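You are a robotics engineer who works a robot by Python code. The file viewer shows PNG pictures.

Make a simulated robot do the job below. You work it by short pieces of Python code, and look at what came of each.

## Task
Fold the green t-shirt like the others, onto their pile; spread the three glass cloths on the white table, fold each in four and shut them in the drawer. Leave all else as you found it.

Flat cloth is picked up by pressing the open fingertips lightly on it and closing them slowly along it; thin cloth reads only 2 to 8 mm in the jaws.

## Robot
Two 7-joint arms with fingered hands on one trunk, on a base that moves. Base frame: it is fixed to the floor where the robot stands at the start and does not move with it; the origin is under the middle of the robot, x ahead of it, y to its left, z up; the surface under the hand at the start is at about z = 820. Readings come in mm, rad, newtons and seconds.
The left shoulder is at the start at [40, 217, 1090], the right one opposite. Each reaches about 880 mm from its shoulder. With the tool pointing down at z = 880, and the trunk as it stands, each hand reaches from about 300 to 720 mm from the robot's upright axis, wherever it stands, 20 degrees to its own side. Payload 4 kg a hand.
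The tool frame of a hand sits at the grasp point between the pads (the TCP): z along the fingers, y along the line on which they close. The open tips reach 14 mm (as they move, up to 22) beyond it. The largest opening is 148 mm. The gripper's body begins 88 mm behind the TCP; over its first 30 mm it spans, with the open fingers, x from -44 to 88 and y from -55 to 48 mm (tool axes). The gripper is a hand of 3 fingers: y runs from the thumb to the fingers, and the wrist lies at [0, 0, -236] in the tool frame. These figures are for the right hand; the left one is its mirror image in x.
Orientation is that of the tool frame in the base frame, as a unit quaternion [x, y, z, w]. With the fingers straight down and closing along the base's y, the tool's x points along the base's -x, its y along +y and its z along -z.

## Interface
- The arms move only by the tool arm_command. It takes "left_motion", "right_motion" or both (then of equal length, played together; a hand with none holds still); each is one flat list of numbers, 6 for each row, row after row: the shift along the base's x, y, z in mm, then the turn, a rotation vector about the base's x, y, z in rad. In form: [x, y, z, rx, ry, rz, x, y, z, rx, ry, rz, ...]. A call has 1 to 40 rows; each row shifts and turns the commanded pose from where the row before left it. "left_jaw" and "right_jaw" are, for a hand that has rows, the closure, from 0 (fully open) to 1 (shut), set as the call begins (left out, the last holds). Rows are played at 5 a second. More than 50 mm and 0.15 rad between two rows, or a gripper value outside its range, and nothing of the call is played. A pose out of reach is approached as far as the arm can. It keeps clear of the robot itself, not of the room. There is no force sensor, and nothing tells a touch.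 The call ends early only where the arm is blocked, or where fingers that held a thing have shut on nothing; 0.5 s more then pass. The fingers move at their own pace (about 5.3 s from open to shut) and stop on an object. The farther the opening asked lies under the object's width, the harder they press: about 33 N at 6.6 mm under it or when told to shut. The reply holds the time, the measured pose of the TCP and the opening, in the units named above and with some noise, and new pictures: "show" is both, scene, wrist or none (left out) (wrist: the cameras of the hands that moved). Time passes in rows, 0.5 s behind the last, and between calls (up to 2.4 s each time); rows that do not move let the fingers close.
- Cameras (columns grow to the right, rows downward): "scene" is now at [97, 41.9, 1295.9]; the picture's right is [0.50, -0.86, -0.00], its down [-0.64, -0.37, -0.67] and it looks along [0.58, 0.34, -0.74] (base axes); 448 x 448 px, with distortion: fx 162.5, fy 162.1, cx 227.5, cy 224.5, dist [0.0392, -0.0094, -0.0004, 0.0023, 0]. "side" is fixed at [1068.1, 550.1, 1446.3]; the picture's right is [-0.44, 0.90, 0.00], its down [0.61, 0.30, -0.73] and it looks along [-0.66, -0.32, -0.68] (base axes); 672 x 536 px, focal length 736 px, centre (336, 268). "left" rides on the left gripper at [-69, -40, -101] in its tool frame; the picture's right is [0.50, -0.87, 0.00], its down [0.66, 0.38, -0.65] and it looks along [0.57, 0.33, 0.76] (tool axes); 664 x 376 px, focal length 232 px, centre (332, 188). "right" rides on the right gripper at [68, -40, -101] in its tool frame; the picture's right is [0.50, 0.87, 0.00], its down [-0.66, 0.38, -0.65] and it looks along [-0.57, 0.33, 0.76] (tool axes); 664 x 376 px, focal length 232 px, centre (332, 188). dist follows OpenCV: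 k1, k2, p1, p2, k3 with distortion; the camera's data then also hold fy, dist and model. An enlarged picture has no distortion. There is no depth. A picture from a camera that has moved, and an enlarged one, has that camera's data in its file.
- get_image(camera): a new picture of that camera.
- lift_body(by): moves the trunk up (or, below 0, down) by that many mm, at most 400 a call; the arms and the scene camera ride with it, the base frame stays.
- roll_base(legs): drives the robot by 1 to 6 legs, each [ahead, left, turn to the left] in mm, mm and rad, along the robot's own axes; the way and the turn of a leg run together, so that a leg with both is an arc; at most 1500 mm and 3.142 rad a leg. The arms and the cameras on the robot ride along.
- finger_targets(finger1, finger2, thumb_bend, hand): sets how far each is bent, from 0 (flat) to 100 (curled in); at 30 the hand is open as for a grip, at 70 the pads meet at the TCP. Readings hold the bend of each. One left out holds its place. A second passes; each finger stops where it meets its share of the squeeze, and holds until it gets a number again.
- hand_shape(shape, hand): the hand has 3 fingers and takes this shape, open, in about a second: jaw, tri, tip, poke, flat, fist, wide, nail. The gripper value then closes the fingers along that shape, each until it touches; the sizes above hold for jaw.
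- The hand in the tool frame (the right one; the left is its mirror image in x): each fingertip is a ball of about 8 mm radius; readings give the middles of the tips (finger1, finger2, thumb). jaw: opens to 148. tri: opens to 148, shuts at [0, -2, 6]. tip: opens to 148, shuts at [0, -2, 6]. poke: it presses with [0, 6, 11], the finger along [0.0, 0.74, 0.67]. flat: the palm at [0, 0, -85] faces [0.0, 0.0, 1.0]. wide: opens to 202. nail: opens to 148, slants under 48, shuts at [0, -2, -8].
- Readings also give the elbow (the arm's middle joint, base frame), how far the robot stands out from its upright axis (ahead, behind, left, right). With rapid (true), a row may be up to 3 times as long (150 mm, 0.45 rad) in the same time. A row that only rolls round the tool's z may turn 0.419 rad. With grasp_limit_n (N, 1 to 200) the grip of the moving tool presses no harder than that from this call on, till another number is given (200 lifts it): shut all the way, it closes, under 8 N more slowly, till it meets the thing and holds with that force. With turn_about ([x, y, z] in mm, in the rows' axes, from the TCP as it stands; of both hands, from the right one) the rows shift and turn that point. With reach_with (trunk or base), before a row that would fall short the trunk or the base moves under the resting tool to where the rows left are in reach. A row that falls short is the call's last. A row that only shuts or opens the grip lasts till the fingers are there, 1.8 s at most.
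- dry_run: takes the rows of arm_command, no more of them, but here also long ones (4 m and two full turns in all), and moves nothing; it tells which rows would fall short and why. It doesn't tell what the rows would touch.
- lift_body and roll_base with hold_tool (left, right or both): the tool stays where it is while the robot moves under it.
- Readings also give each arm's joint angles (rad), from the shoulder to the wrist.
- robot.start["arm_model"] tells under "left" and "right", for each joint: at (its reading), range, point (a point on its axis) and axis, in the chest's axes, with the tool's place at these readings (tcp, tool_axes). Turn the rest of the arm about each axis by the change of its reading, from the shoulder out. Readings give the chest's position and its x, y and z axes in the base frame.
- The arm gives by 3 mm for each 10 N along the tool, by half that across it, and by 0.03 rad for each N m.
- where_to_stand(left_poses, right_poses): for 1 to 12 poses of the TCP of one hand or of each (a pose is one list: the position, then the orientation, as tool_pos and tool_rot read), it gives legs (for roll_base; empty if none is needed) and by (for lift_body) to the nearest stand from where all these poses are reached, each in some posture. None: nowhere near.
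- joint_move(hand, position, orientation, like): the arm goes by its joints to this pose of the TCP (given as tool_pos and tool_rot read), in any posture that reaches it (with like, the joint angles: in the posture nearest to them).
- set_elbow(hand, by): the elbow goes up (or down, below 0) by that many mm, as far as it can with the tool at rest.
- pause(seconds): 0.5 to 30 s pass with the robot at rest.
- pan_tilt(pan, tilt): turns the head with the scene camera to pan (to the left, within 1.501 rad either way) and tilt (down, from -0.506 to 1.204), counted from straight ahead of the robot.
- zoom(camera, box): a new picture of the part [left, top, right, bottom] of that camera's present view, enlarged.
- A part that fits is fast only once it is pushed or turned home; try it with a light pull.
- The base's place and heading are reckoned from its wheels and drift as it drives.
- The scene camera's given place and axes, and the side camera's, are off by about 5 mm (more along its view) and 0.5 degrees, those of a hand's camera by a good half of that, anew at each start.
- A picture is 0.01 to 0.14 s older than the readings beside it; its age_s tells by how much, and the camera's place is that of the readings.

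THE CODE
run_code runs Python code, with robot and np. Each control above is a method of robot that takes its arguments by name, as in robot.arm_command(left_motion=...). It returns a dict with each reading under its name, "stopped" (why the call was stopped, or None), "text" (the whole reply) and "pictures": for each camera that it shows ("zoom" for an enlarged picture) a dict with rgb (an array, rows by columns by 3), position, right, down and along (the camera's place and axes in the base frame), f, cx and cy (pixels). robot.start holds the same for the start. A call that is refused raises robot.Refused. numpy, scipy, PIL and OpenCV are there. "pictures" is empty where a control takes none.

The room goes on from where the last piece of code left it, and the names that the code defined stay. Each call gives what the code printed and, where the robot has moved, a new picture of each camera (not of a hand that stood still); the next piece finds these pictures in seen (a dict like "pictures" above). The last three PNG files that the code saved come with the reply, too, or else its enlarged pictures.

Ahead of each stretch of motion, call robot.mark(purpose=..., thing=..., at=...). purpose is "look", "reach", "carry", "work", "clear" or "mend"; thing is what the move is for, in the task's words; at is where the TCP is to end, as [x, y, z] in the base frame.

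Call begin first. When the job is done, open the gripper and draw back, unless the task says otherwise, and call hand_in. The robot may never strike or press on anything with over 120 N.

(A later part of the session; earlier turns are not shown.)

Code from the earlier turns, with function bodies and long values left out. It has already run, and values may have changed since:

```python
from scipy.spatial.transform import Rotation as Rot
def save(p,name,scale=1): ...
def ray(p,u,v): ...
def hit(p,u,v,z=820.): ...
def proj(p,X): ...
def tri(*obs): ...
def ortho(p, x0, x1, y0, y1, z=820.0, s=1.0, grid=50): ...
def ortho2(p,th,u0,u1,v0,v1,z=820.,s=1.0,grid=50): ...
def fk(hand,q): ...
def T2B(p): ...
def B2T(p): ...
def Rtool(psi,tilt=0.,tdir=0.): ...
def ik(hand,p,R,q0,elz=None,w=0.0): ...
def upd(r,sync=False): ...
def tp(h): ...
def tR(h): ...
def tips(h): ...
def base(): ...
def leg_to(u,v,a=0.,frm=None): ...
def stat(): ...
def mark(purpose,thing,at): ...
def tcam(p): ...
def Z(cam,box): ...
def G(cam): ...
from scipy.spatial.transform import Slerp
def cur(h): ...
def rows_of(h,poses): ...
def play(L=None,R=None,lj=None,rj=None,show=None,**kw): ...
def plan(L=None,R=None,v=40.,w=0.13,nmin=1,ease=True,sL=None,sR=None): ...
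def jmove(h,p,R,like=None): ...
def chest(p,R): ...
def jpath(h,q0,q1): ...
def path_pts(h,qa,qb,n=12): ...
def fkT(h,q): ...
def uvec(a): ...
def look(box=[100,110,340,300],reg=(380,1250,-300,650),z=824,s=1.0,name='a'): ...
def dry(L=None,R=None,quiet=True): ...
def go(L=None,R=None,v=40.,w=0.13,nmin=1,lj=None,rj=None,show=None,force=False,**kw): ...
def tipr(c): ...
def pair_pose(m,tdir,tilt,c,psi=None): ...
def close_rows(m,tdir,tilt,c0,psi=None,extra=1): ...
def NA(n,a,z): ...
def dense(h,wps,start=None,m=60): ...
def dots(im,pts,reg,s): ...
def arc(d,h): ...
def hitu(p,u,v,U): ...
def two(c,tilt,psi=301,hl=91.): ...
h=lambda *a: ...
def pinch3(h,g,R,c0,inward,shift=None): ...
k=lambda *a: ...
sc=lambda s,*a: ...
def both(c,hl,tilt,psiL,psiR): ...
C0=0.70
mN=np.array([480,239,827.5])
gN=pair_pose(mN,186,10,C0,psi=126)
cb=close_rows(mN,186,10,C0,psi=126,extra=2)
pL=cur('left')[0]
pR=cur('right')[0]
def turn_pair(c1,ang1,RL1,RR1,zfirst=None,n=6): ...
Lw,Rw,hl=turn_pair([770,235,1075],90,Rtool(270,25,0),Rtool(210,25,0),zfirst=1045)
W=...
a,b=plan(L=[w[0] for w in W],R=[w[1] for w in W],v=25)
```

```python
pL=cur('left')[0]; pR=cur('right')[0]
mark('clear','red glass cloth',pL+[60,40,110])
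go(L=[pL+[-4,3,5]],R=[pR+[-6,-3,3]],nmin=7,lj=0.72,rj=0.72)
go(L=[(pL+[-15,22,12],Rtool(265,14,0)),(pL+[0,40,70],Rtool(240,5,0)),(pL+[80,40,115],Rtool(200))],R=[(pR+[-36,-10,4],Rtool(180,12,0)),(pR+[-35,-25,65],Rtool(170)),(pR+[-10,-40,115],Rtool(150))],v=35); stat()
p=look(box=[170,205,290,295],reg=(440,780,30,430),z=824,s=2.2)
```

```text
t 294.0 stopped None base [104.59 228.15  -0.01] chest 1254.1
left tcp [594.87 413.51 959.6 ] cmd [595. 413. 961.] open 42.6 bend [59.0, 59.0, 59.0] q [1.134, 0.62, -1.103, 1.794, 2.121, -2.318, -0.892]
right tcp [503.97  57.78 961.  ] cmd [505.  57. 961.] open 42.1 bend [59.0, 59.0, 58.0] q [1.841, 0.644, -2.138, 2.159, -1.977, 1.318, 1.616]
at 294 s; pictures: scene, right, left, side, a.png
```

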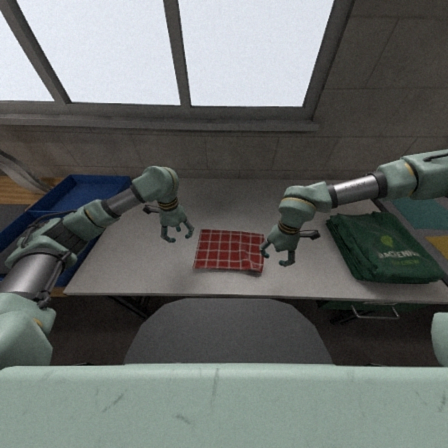

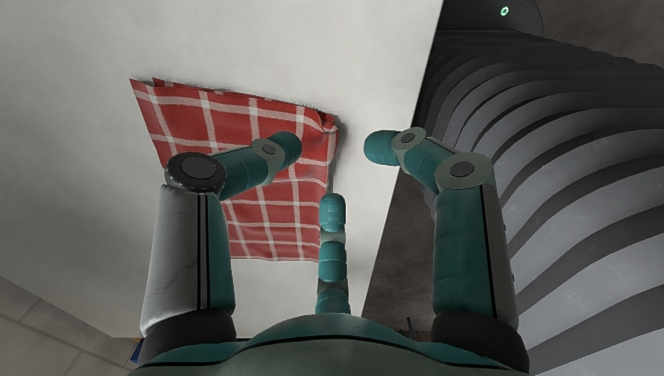

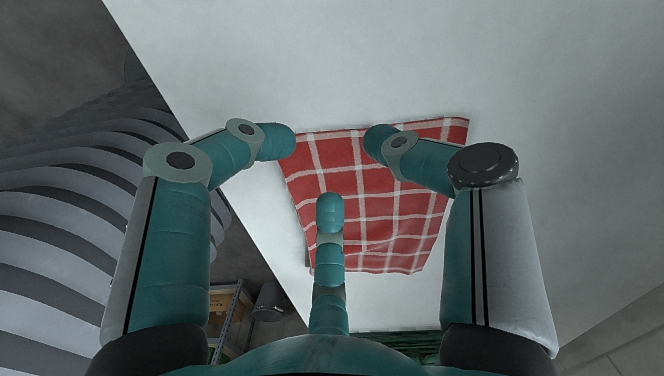

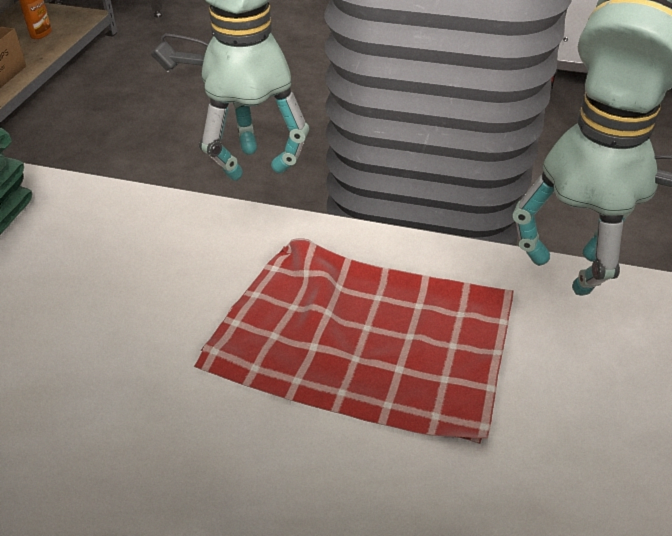

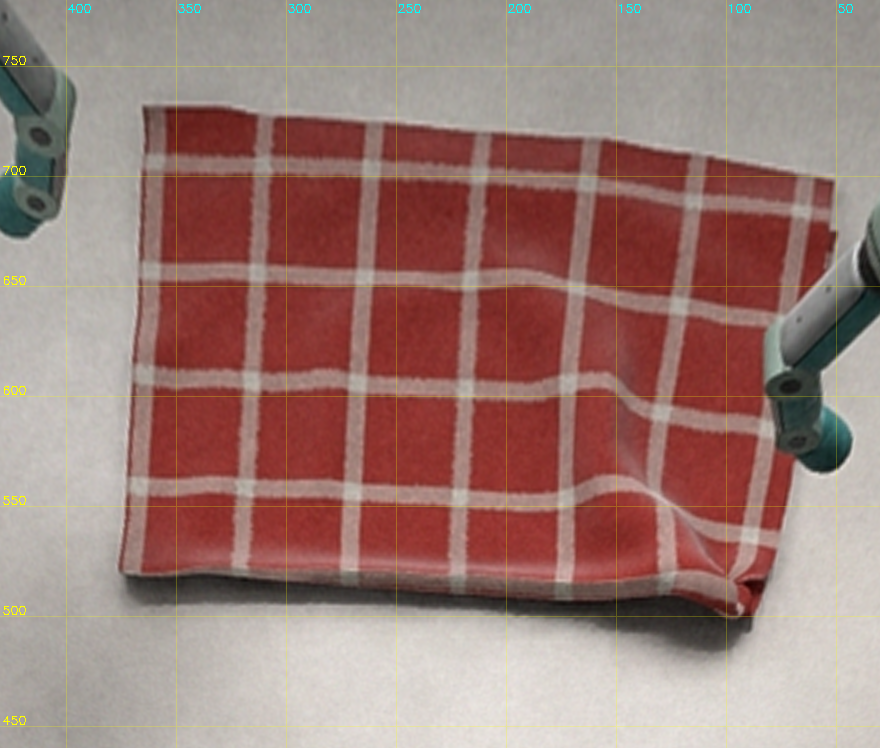

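```python
C0=0.675
mF=np.array([694,210,828.5]); mN=np.array([531,220,828.5])
gF=pair_pose(mF,-3,0,C0); gN=pair_pose(mN,177,0,C0,psi=117)
mark('reach','red glass cloth (middle line)',gF[0])
a,b=plan(L=[(gF[0]+[0,40,75],gF[1]),(gF[0]+[0,0,35],gF[1])],R=[(gN[0]+[0,-35,75],gN[1]),(gN[0]+[0,0,35],gN[1])],v=35)
assert dry(a,b); play(a,b,lj=C0,rj=C0); stat()
reg=(470,760,110,330)
save(np.concatenate([dots(ortho(p,*reg,z=824,s=2.6,grid=25),list(tips('left'))+list(tips('right')),reg,2.6) for p in (G('left'),G('right'))],1),'a')
```

```text
t 296.5 stopped None base [104.59 228.15  -0.01] chest 1255.8
left tcp [711.75 208.66 868.3 ] cmd [710.   209.16 869.5 ] open 48.6 bend [57.0, 57.0, 57.0] q [1.148, -0.155, -0.981, 0.644, 1.429, -1.927, -1.909]
right tcp [514.84 220.88 869.5 ] cmd [515.   220.84 869.5 ] open 48.9 bend [57.0, 57.0, 57.0] q [1.518, 0.194, -2.005, 1.815, -2.128, 1.365, 2.382]
at 296 s; pictures: scene, right, left, side, a.png
```

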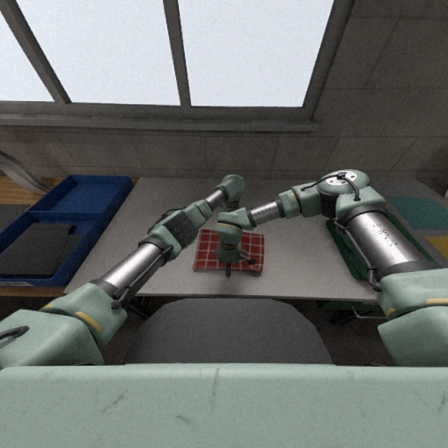

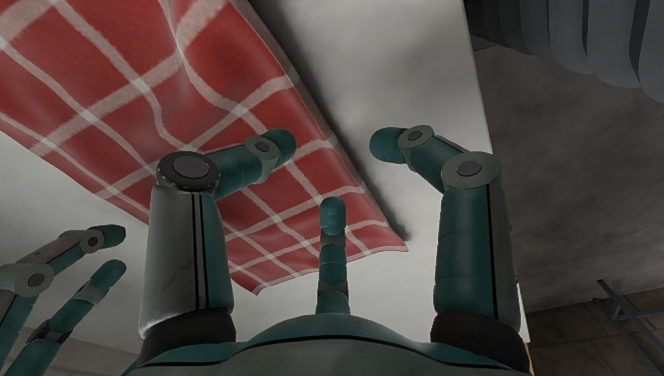

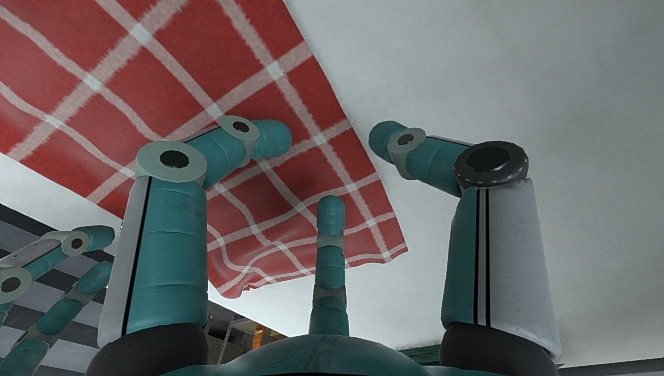

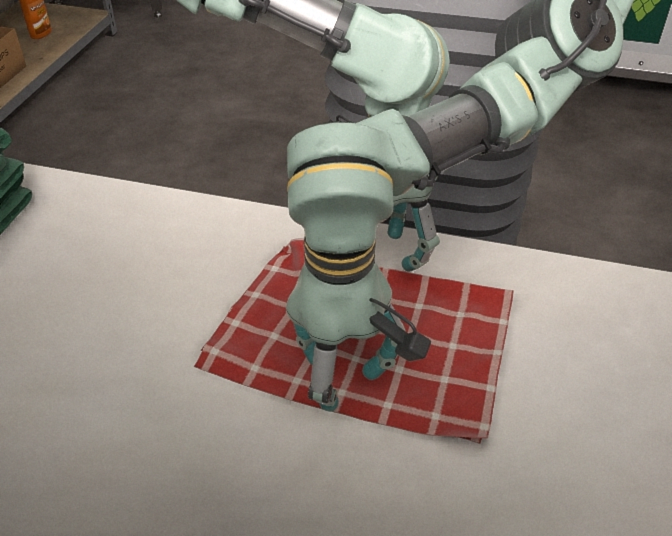

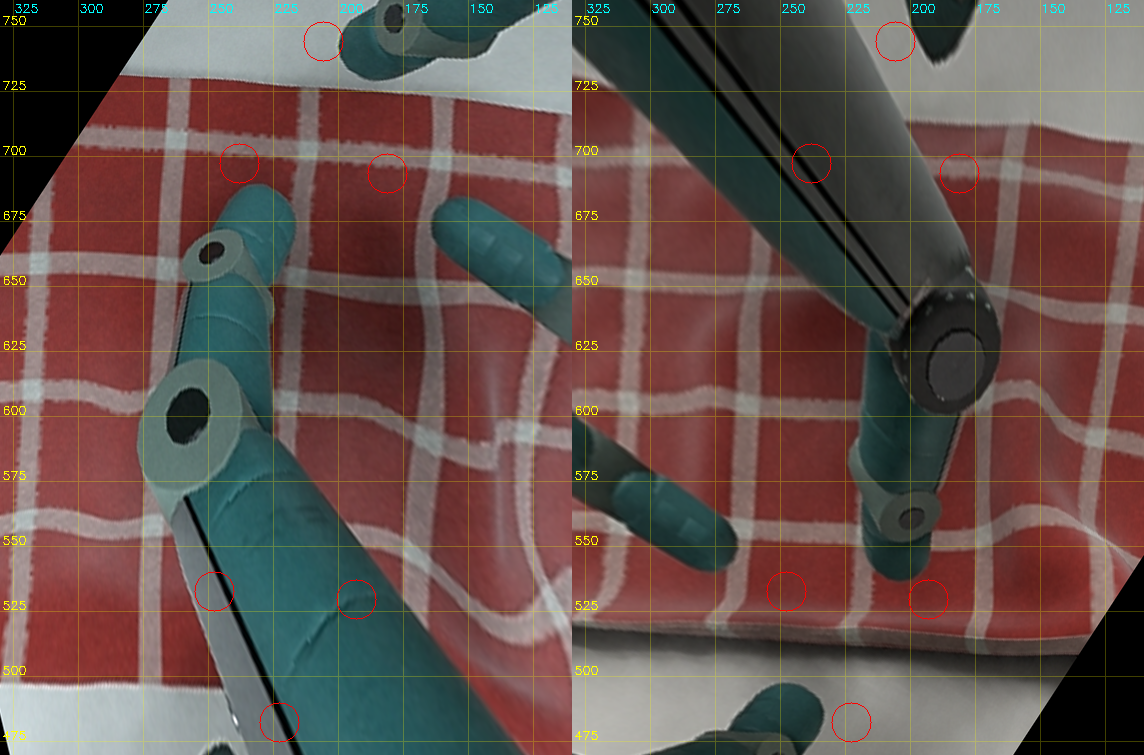

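```python
def pair_pinch(mF,dF,tF,psiF,mN,dN,tN,psiN,c0,thing,lim=20,lift=50):
    gF=pair_pose(mF,dF,tF,c0,psiF); gN=pair_pose(mN,dN,tN,c0,psiN)
    a,b=plan(L=[(gF[0]+[0,0,9],gF[1])],R=[(gN[0]+[0,0,9],gN[1])],v=22)
    a+=[(gF[0]+[0,0,z],gF[1]) for z in (3,0)]; b+=[(gN[0]+[0,0,z],gN[1]) for z in (3,0)]
    ca=close_rows(mF,dF,tF,c0,psiF,extra=2); cb=close_rows(mN,dN,tN,c0,psiN,extra=2)
    assert dry(a+ca,b+cb)
    play(a,b); print(tips('left'),tips('right'))
    mark('work',thing+' (pinch)',ca[-1][0])
    play(ca,cb,lj=1,rj=1,grasp_limit_n=lim); stat()
    pL=cur('left')[0]; pR=cur('right')[0]
    mark('work',thing+' (fold)',pL+[0,0,200])
    go(L=[pL+[0,0,lift]],R=[pR+[0,0,lift]],v=20); stat()
pair_pinch(mF+[1,0,0],-3,0,None,mN,177,0,117,C0,'red glass cloth')
```

```text
[[699.78 235.35 831.05]
 [695.82 179.88 831.44]
 [746.87 204.93 829.61]] [[482.51 223.23 829.59]
 [532.72 248.05 830.65]
 [529.59 193.47 830.56]]
t 300.7 stopped None base [104.59 228.15  -0.01] chest 1253.4
left tcp [701.98 208.81 836.7 ] cmd [698.99 209.79 834.5 ] open 0.0 bend [68.0, 68.0, 70.0] q [1.098, -0.148, -1.004, 0.653, 1.384, -1.859, -1.934]
right tcp [526.39 221.5  836.6 ] cmd [527.01 220.21 834.5 ] open 1.3 bend [69.0, 69.0, 70.0] q [1.457, 0.18, -2.023, 1.717, -2.143, 1.33, 2.339]
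t 302.8 stopped None base [104.59 228.15  -0.01] chest 1253.3
left tcp [699.85 210.87 883.1 ] cmd [698.99 209.79 884.5 ] open 0.0 bend [68.0, 68.0, 70.0] q [1.121, -0.101, -0.967, 0.829, 1.503, -2.07, -1.756]
right tcp [526.   220.56 884.  ] cmd [527.01 220.21 884.5 ] open 1.3 bend [69.0, 69.0, 70.0] q [1.559, 0.199, -1.995, 1.799, -2.077, 1.37, 2.342]
at 303 s; pictures: scene, right, left, side
```

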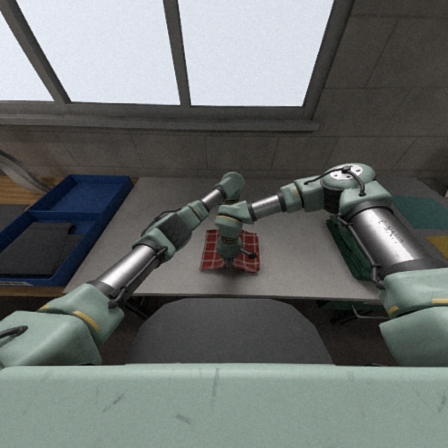

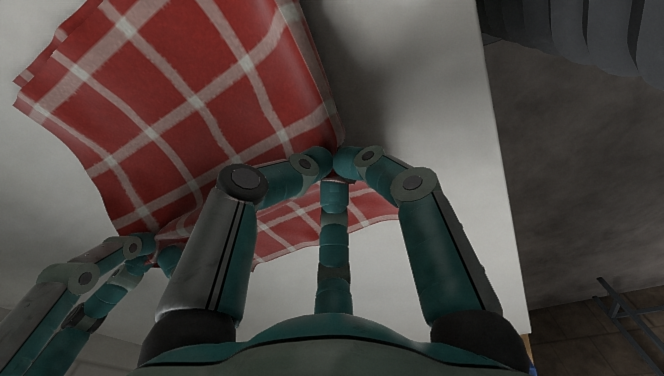

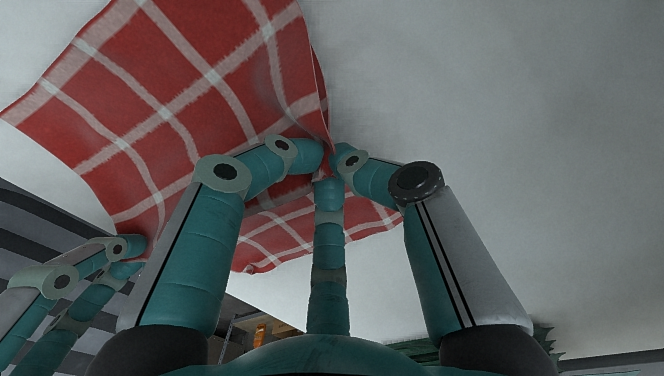

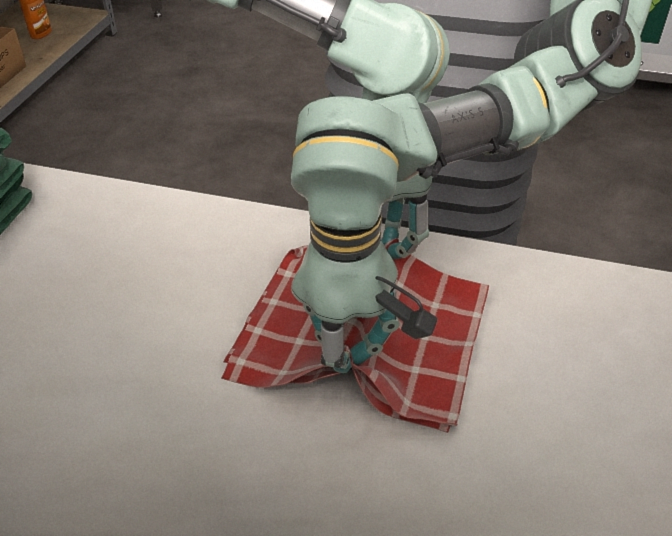

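```python
Lw,Rw,hl=turn_pair([665,228,1020],90,Rtool(270,18,0),Rtool(210,18,0),zfirst=990)
a,b=plan(L=Lw,R=Rw,v=30,w=0.12)
if dry(a,b):
    play(a,b); stat(); print(hl)
    save(Z('side',[250,220,520,440]),'b',1.4)
    mark('carry','red glass cloth',[460,-14,846])
    upd(robot.roll_base(legs=[leg_to(100,-100,0)]),True); stat()
    save(Z('scene',[170,170,300,300]),'a',2)
    pc=G('scene')
```

```text
t 307.6 stopped None base [104.59 228.15  -0.01] chest 1252.5
left tcp [ 664.79  315.13 1019.2 ] cmd [ 665.    314.15 1020.  ] open 0.0 bend [69.0, 69.0, 70.0] q [1.29, 0.401, -1.183, 1.756, 1.834, -2.213, 0.401]
right tcp [ 664.88  143.18 1019.4 ] cmd [ 665.    141.85 1020.  ] open 1.1 bend [69.0, 69.0, 70.0] q [1.943, 0.337, -2.142, 1.756, -1.958, 1.192, 0.572]
86.15215849326536
t 310.4 stopped None base [100.35 -96.29   0.  ] chest 1252.5
left tcp [ 660.82   -6.51 1019.  ] cmd [ 660.82   -6.51 1019.  ] open 0.0 bend [69.0, 69.0, 70.0] q [1.29, 0.401, -1.183, 1.756, 1.831, -2.211, 0.4]
right tcp [ 661.3  -179.05 1019.5 ] cmd [ 661.3  -179.05 1019.5 ] open 1.1 bend [69.0, 69.0, 70.0] q [1.944, 0.335, -2.143, 1.754, -1.957, 1.196, 0.571]
at 311 s; pictures: scene, right, left, side, b.png, a.png
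```

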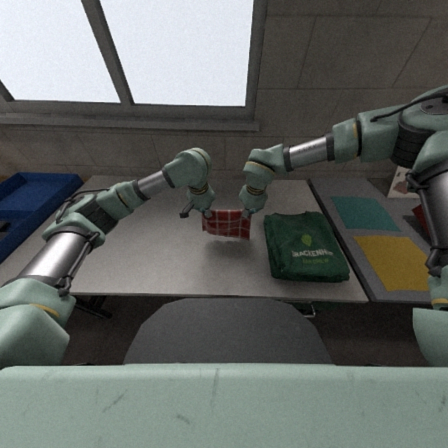

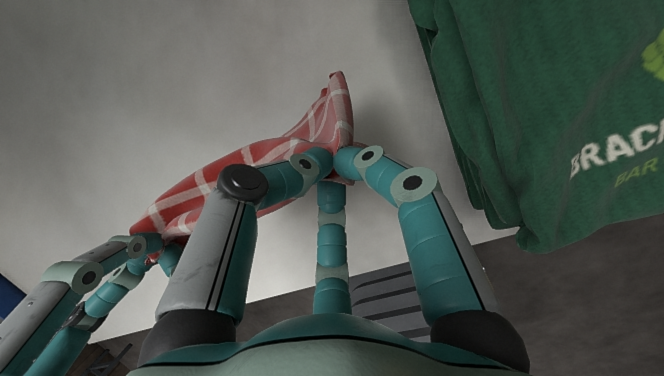

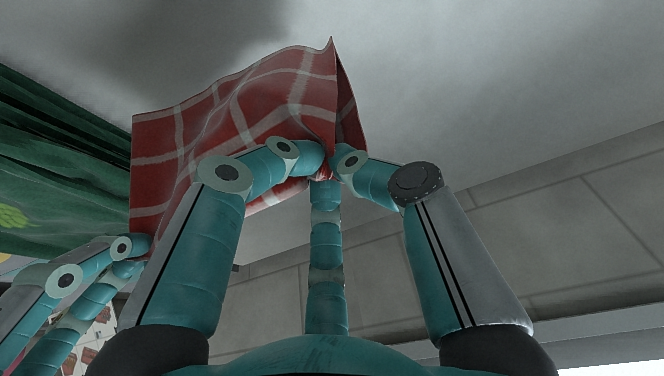

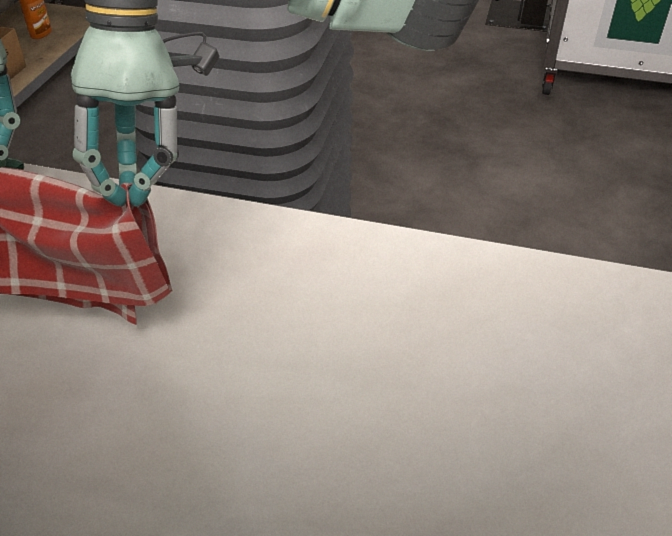

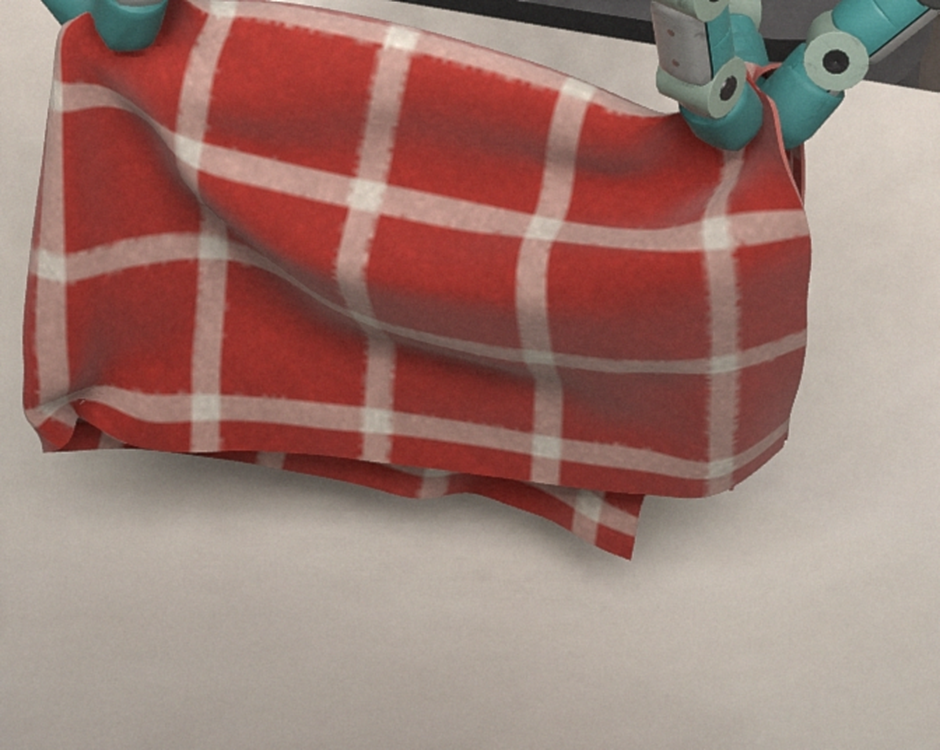

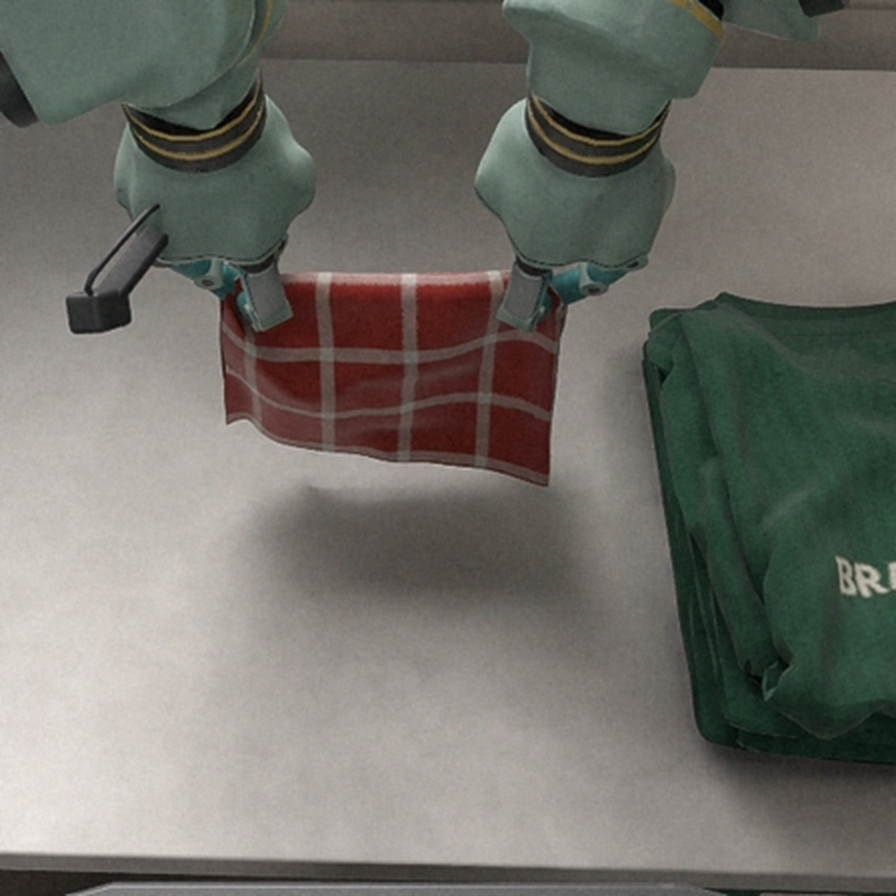

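```python
print(stat())
s=G('scene'); save(s,'a_scene.png',2)
sd=G('side'); save(sd,'a_side.png',1.5)
```

```text
t 310.4 stopped None base [100.35 -96.29   0.  ] chest 1252.5
left tcp [ 660.82   -6.51 1019.  ] cmd [ 660.82   -6.51 1019.  ] open 0.0 bend [69.0, 69.0, 70.0] q [1.29, 0.401, -1.183, 1.756, 1.831, -2.211, 0.4]
right tcp [ 661.3  -179.05 1019.5 ] cmd [ 661.3  -179.05 1019.5 ] open 1.1 bend [69.0, 69.0, 70.0] q [1.944, 0.335, -2.143, 1.754, -1.957, 1.196, 0.571]
None
at 311 s; pictures: a_scene.png.png, a_side.png.png
```

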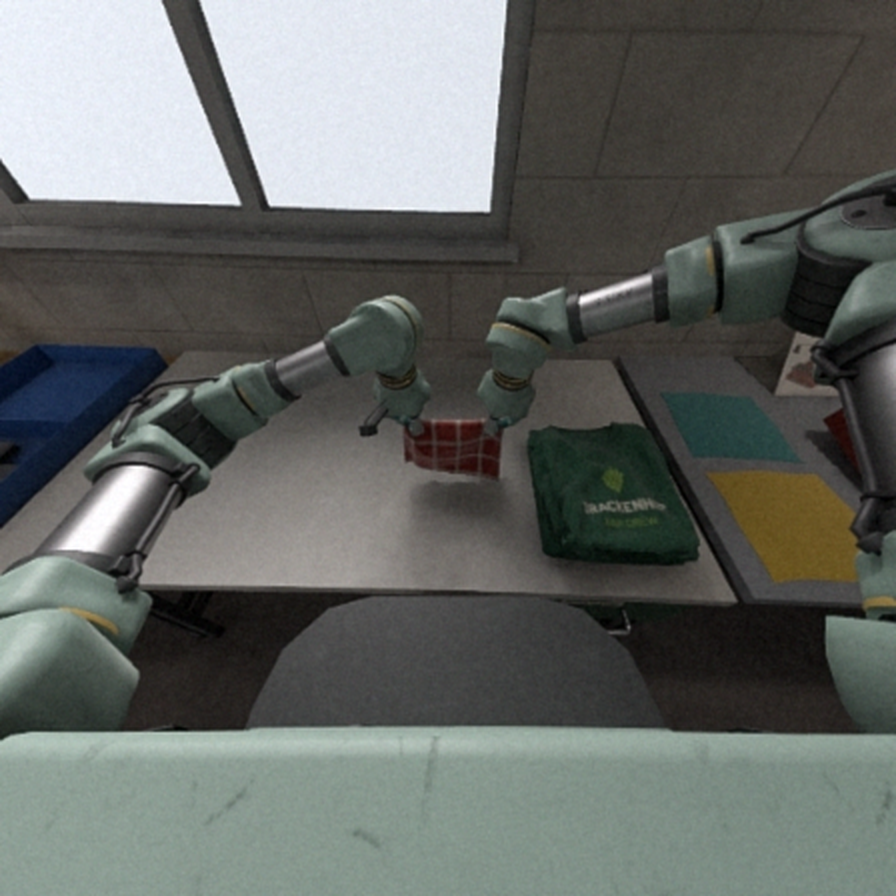

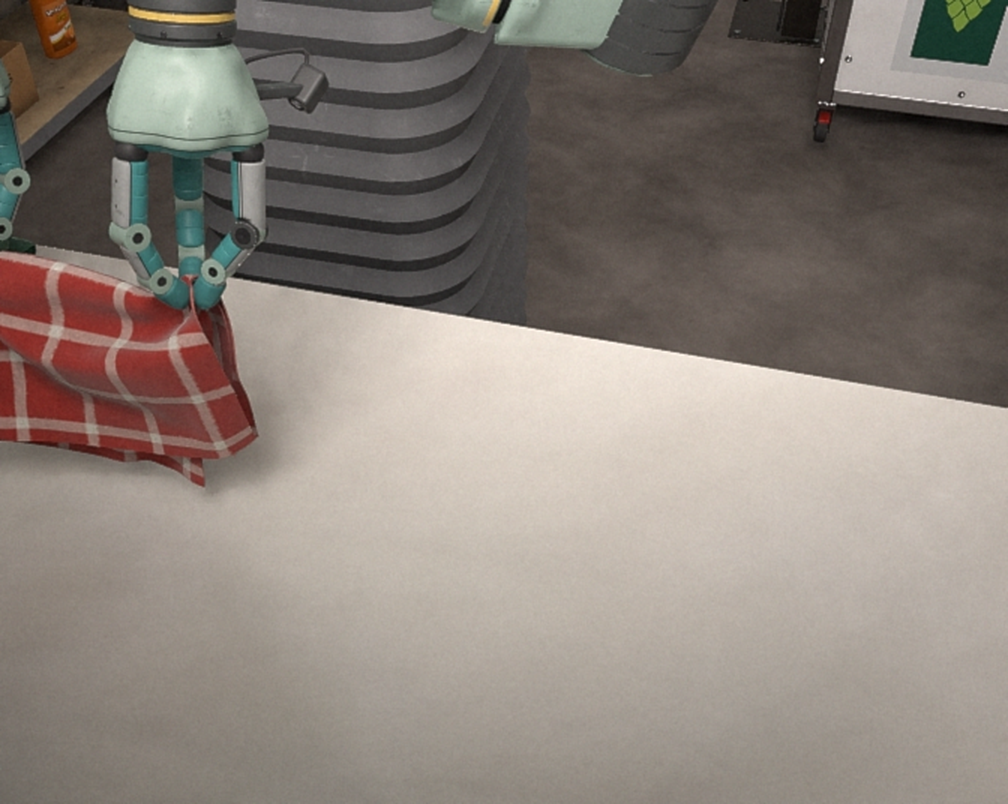

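```python
hl=86.3
wp=[([672,-90,968],18,210),([625,-90,935],18,210),([560,-90,880],18,205),([515,-90,853],18,200),([475,-90,847],18,200)]
Lw=[both(c,hl,t,270,pr)[0] for c,t,pr in wp]; Rw=[both(c,hl,t,270,pr)[1] for c,t,pr in wp]
a,b=plan(L=Lw,R=Rw,v=22)
print(len(a),dry(a,b))
print(tips('left'),tips('right'))
```

```text
15 True
[[ 654.26  -12.71 1010.04]
 [ 670.87  -14.03 1015.55]
 [ 663.31   -1.32 1012.34]] [[ 662.   -187.4  1012.15]
 [ 654.1  -173.11 1011.04]
 [ 669.92 -174.87 1016.22]]
at 311 s; pictures: scene, side
```

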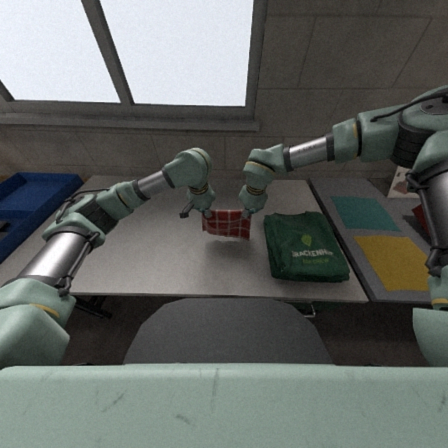

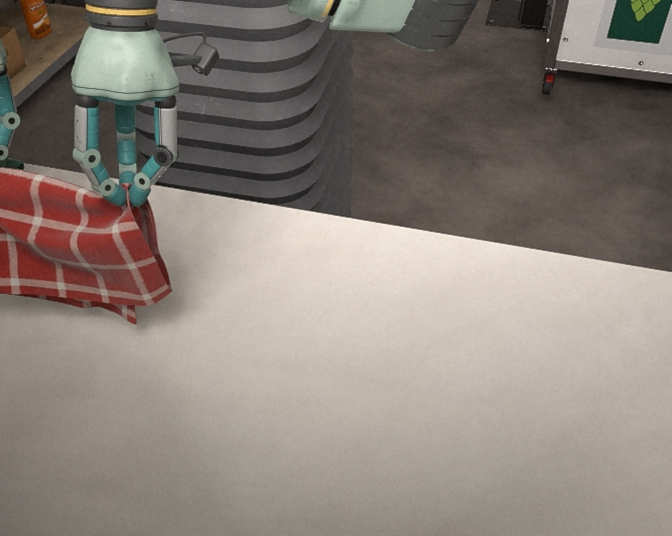

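```python
mark('work','red glass cloth (fold in four, lay down)',Lw[-1][0])
play(a,b); stat()
p=look([140,190,310,320],(380,760,-320,130),824,2.0,'a')
save(G('side'),'b',1.3)
l=G('left'); r=G('right'); save(np.vstack([l['rgb'],r['rgb']]),'c',1.3)
```

```text
t 315.0 stopped None base [100.37 -96.19   0.  ] chest 1252.5
left tcp [475.85  -3.34 846.8 ] cmd [475.   -3.7 847. ] open 0.0 bend [69.0, 69.0, 70.0] q [0.826, 0.503, -1.403, 2.25, 1.403, -2.244, 0.775]
right tcp [ 475.13 -174.73  847.9 ] cmd [ 475.  -176.3  847. ] open 1.1 bend [69.0, 69.0, 70.0] q [1.552, 0.274, -2.285, 2.243, -2.791, 1.454, 1.477]
at 315 s; pictures: scene, right, left, side, a.png, b.png, c.png
```

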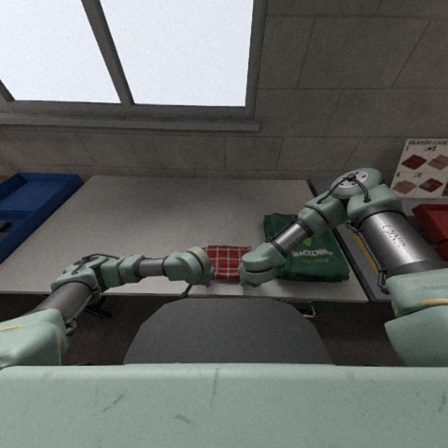

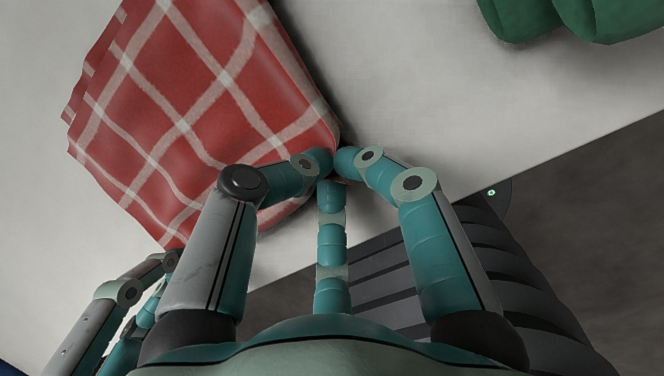

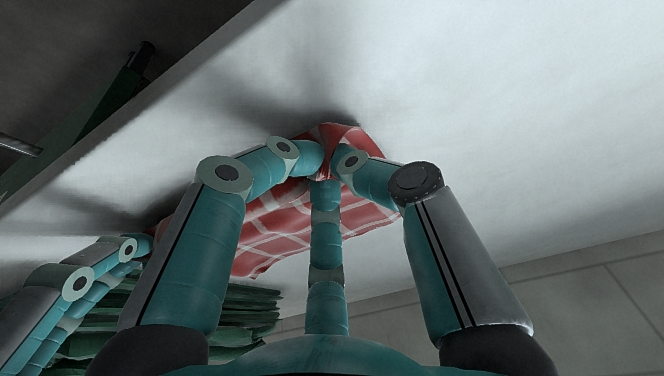

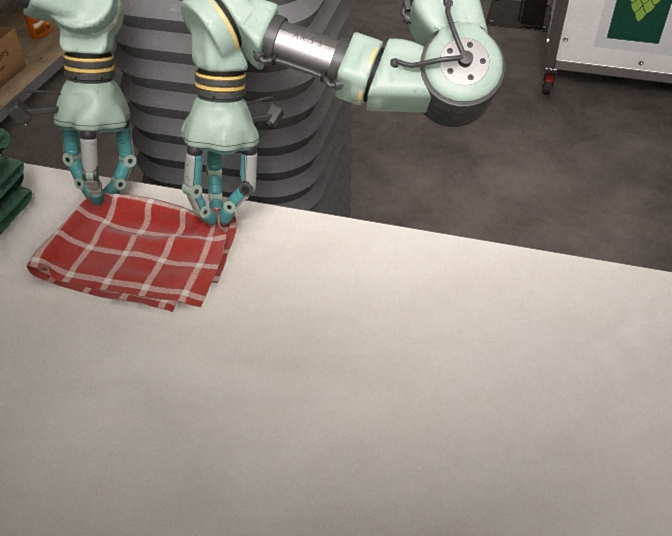

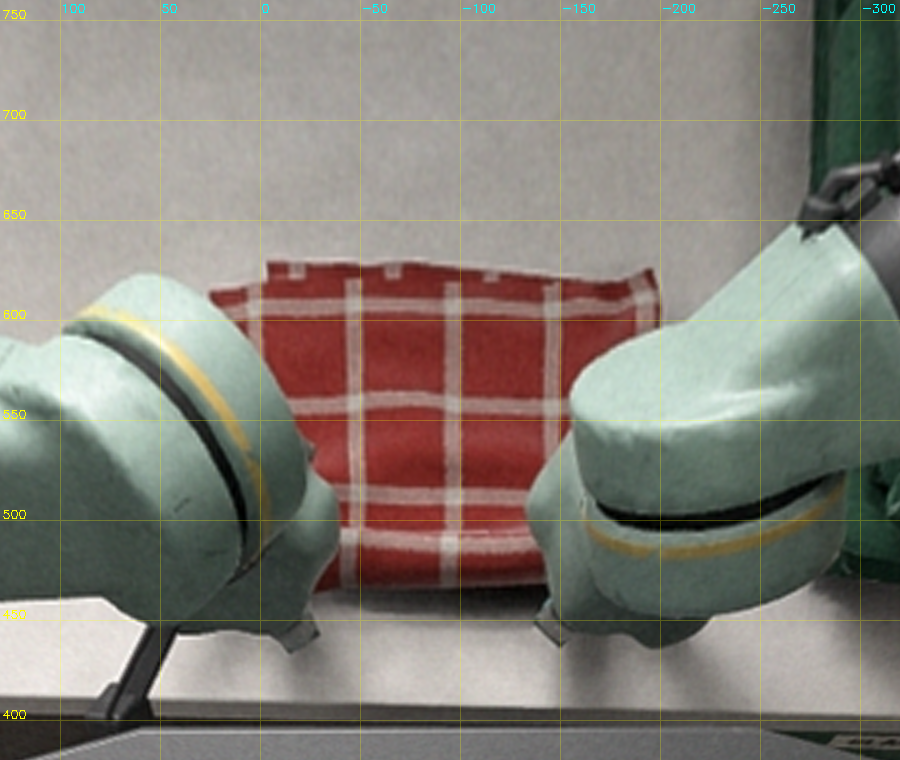

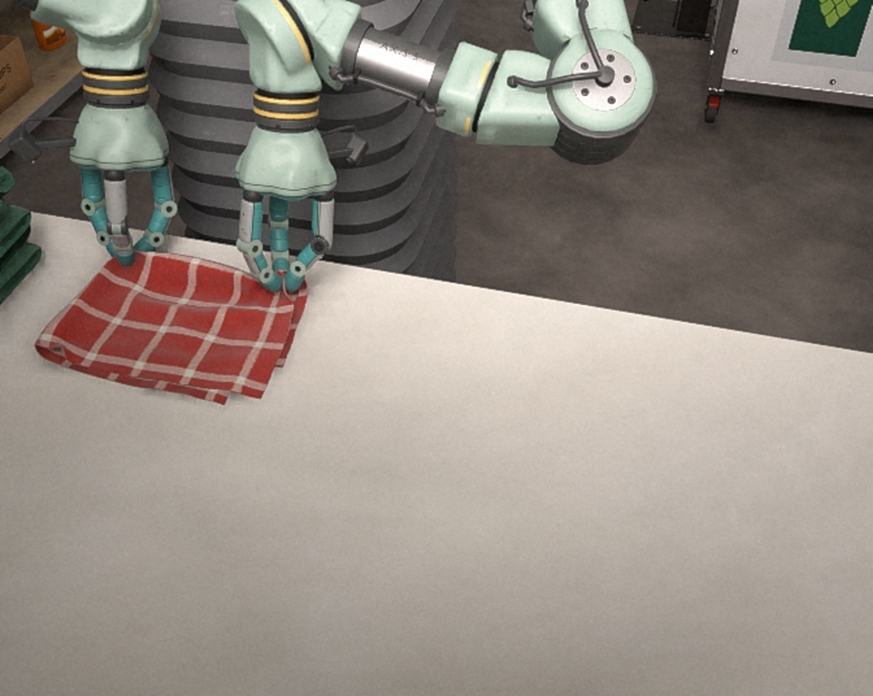

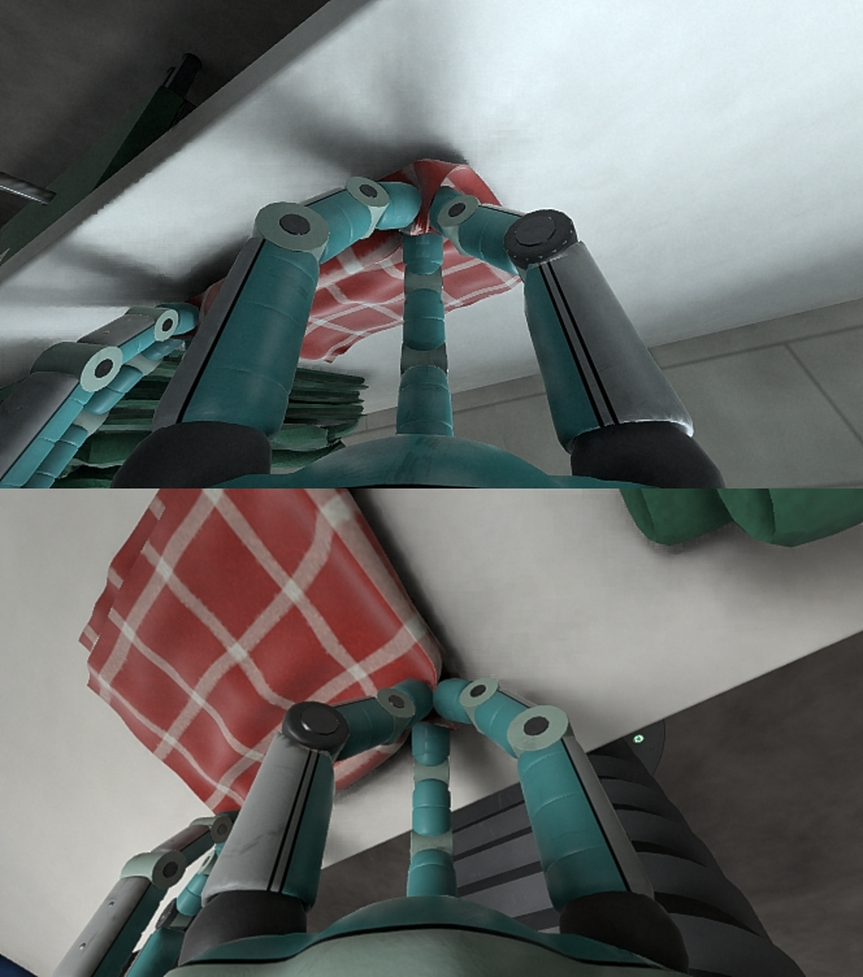

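```python
pL,RL=cur('left'); pR,RR=cur('right')
mark('clear','red glass cloth',pL+[-15,25,110])
Lr=[(pL+[-1*i,0.3*i,0],RL) for i in range(1,8)]; Rr=[(pR+[-1*i,-0.3*i,0],RR) for i in range(1,8)]
play(Lr,Rr,lj=0.74,rj=0.74)
go(L=[pL+[-22,12,12],pL+[-18,25,110]],R=[pR+[-22,-8,12],pR+[-18,-15,110]],v=25); stat()
p=look([140,190,310,320],(380,760,-320,130),824,2.0,'a')
save(Z('side',[0,120,330,380]),'b',1.3)
l=G('left'); r=G('right'); save(np.vstack([l['rgb'],r['rgb']]),'c',1.3)
```

```text
t 318.7 stopped None base [100.37 -96.19   0.  ] chest 1253.3
left tcp [457.17  21.26 956.5 ] cmd [457.   21.3 957. ] open 38.2 bend [60.0, 59.0, 59.0] q [1.183, 0.553, -1.456, 2.505, 1.876, -2.377, 1.143]
right tcp [ 456.44 -190.42  957.4 ] cmd [ 457.  -191.3  957. ] open 38.5 bend [60.0, 60.0, 60.0] q [1.805, 0.344, -2.159, 2.484, -2.571, 1.52, 1.461]
at 319 s; pictures: scene, right, left, side, a.png, b.png, c.png
```

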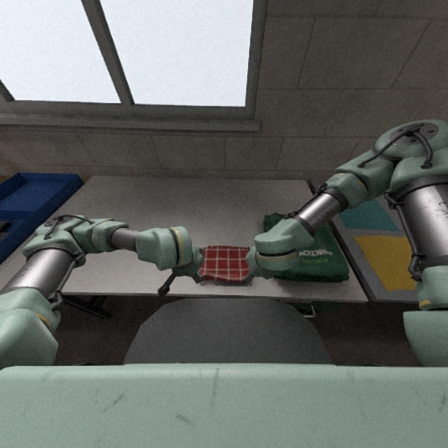

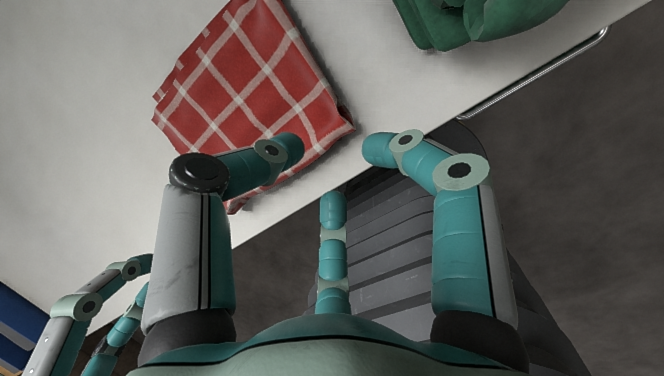

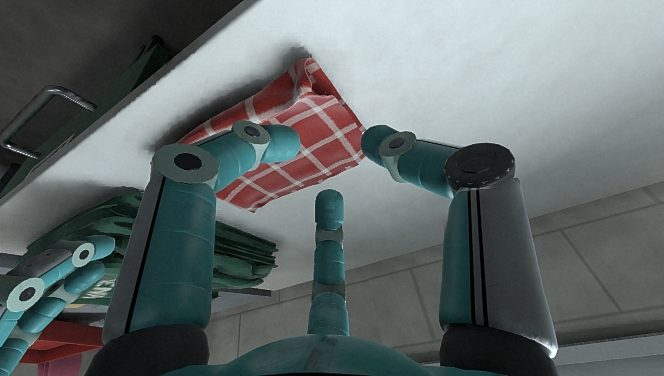

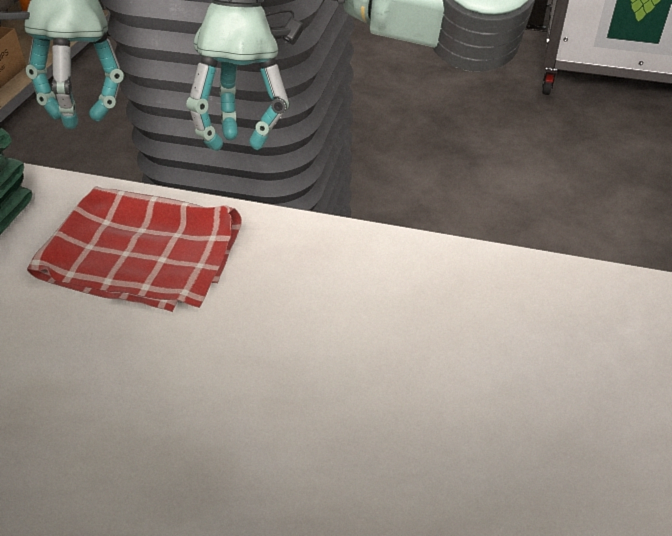

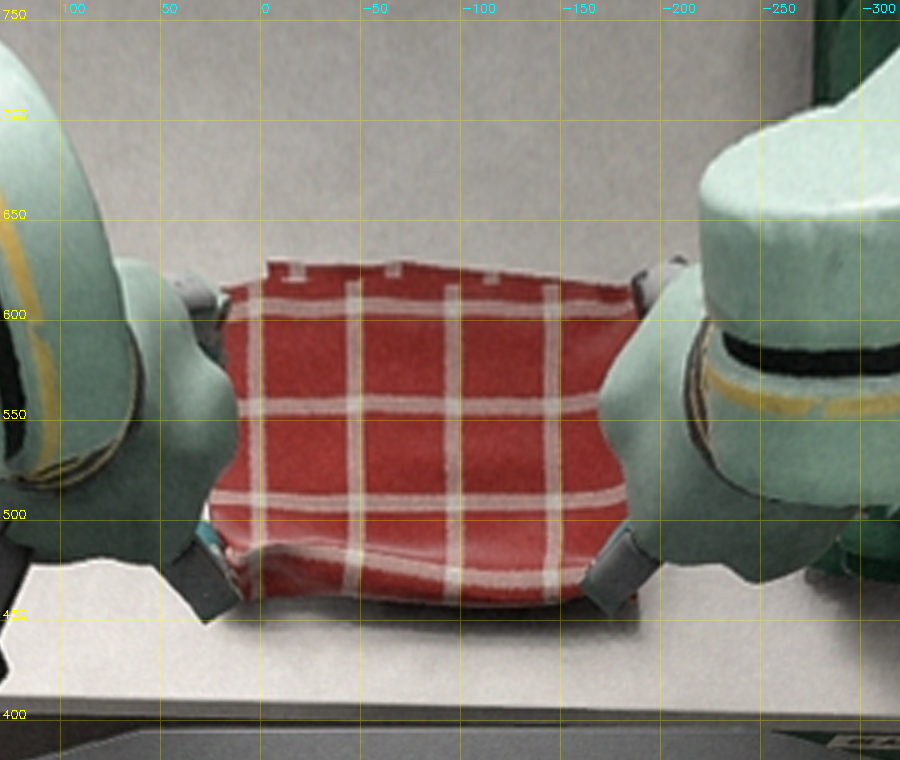

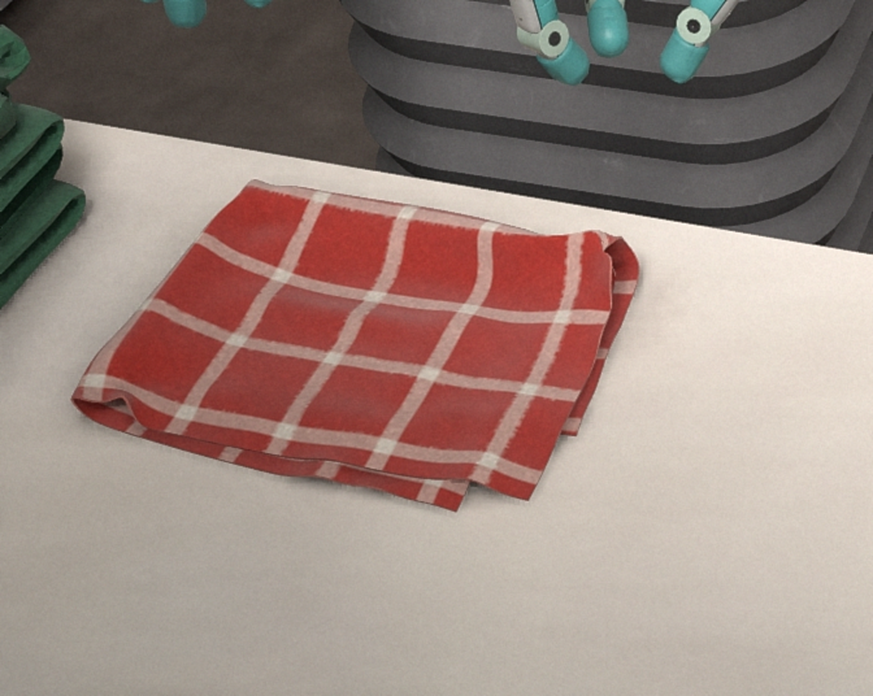

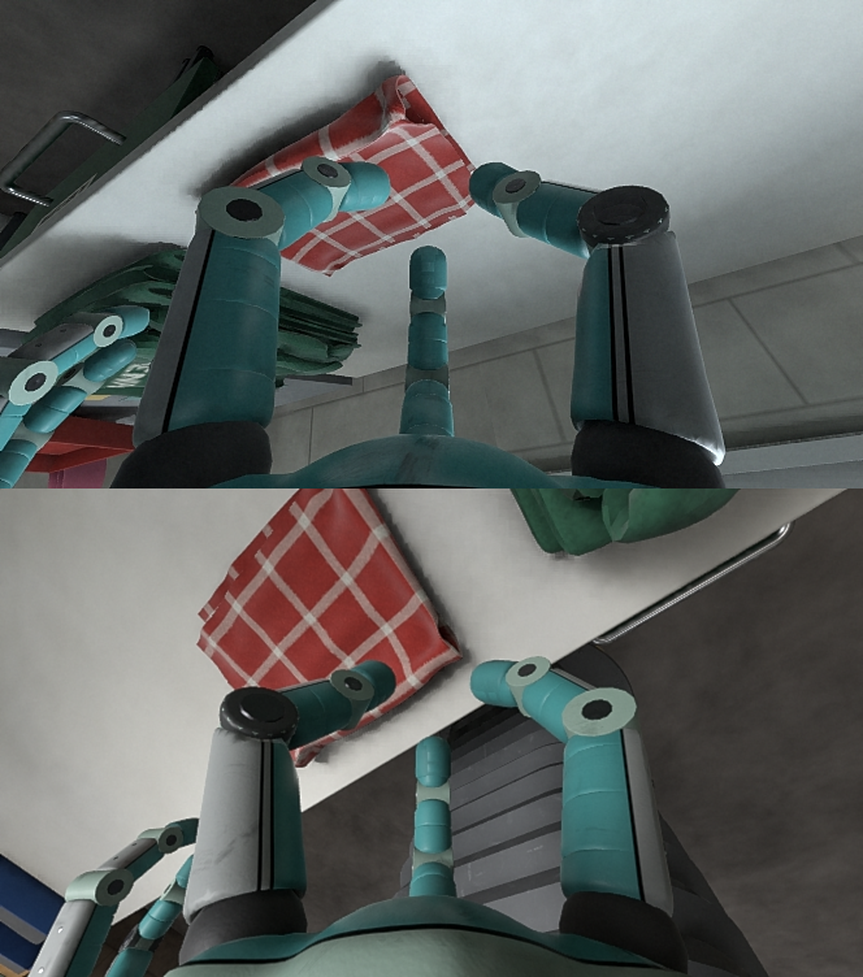

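```python
mark('look','blue glass cloth',cur('left')[0])
upd(robot.pan_tilt(pan=0.95,tilt=0.55))
s=G('scene'); save(s,'a',2)
save(ortho(s,-500,1300,300,2800,z=821,s=0.45,grid=100),'b')
save(ortho(s,-900,1300,-300,2800,z=0,s=0.35,grid=100),'c')
```

```text
at 320 s; pictures: scene, side, a.png, b.png, c.png
```

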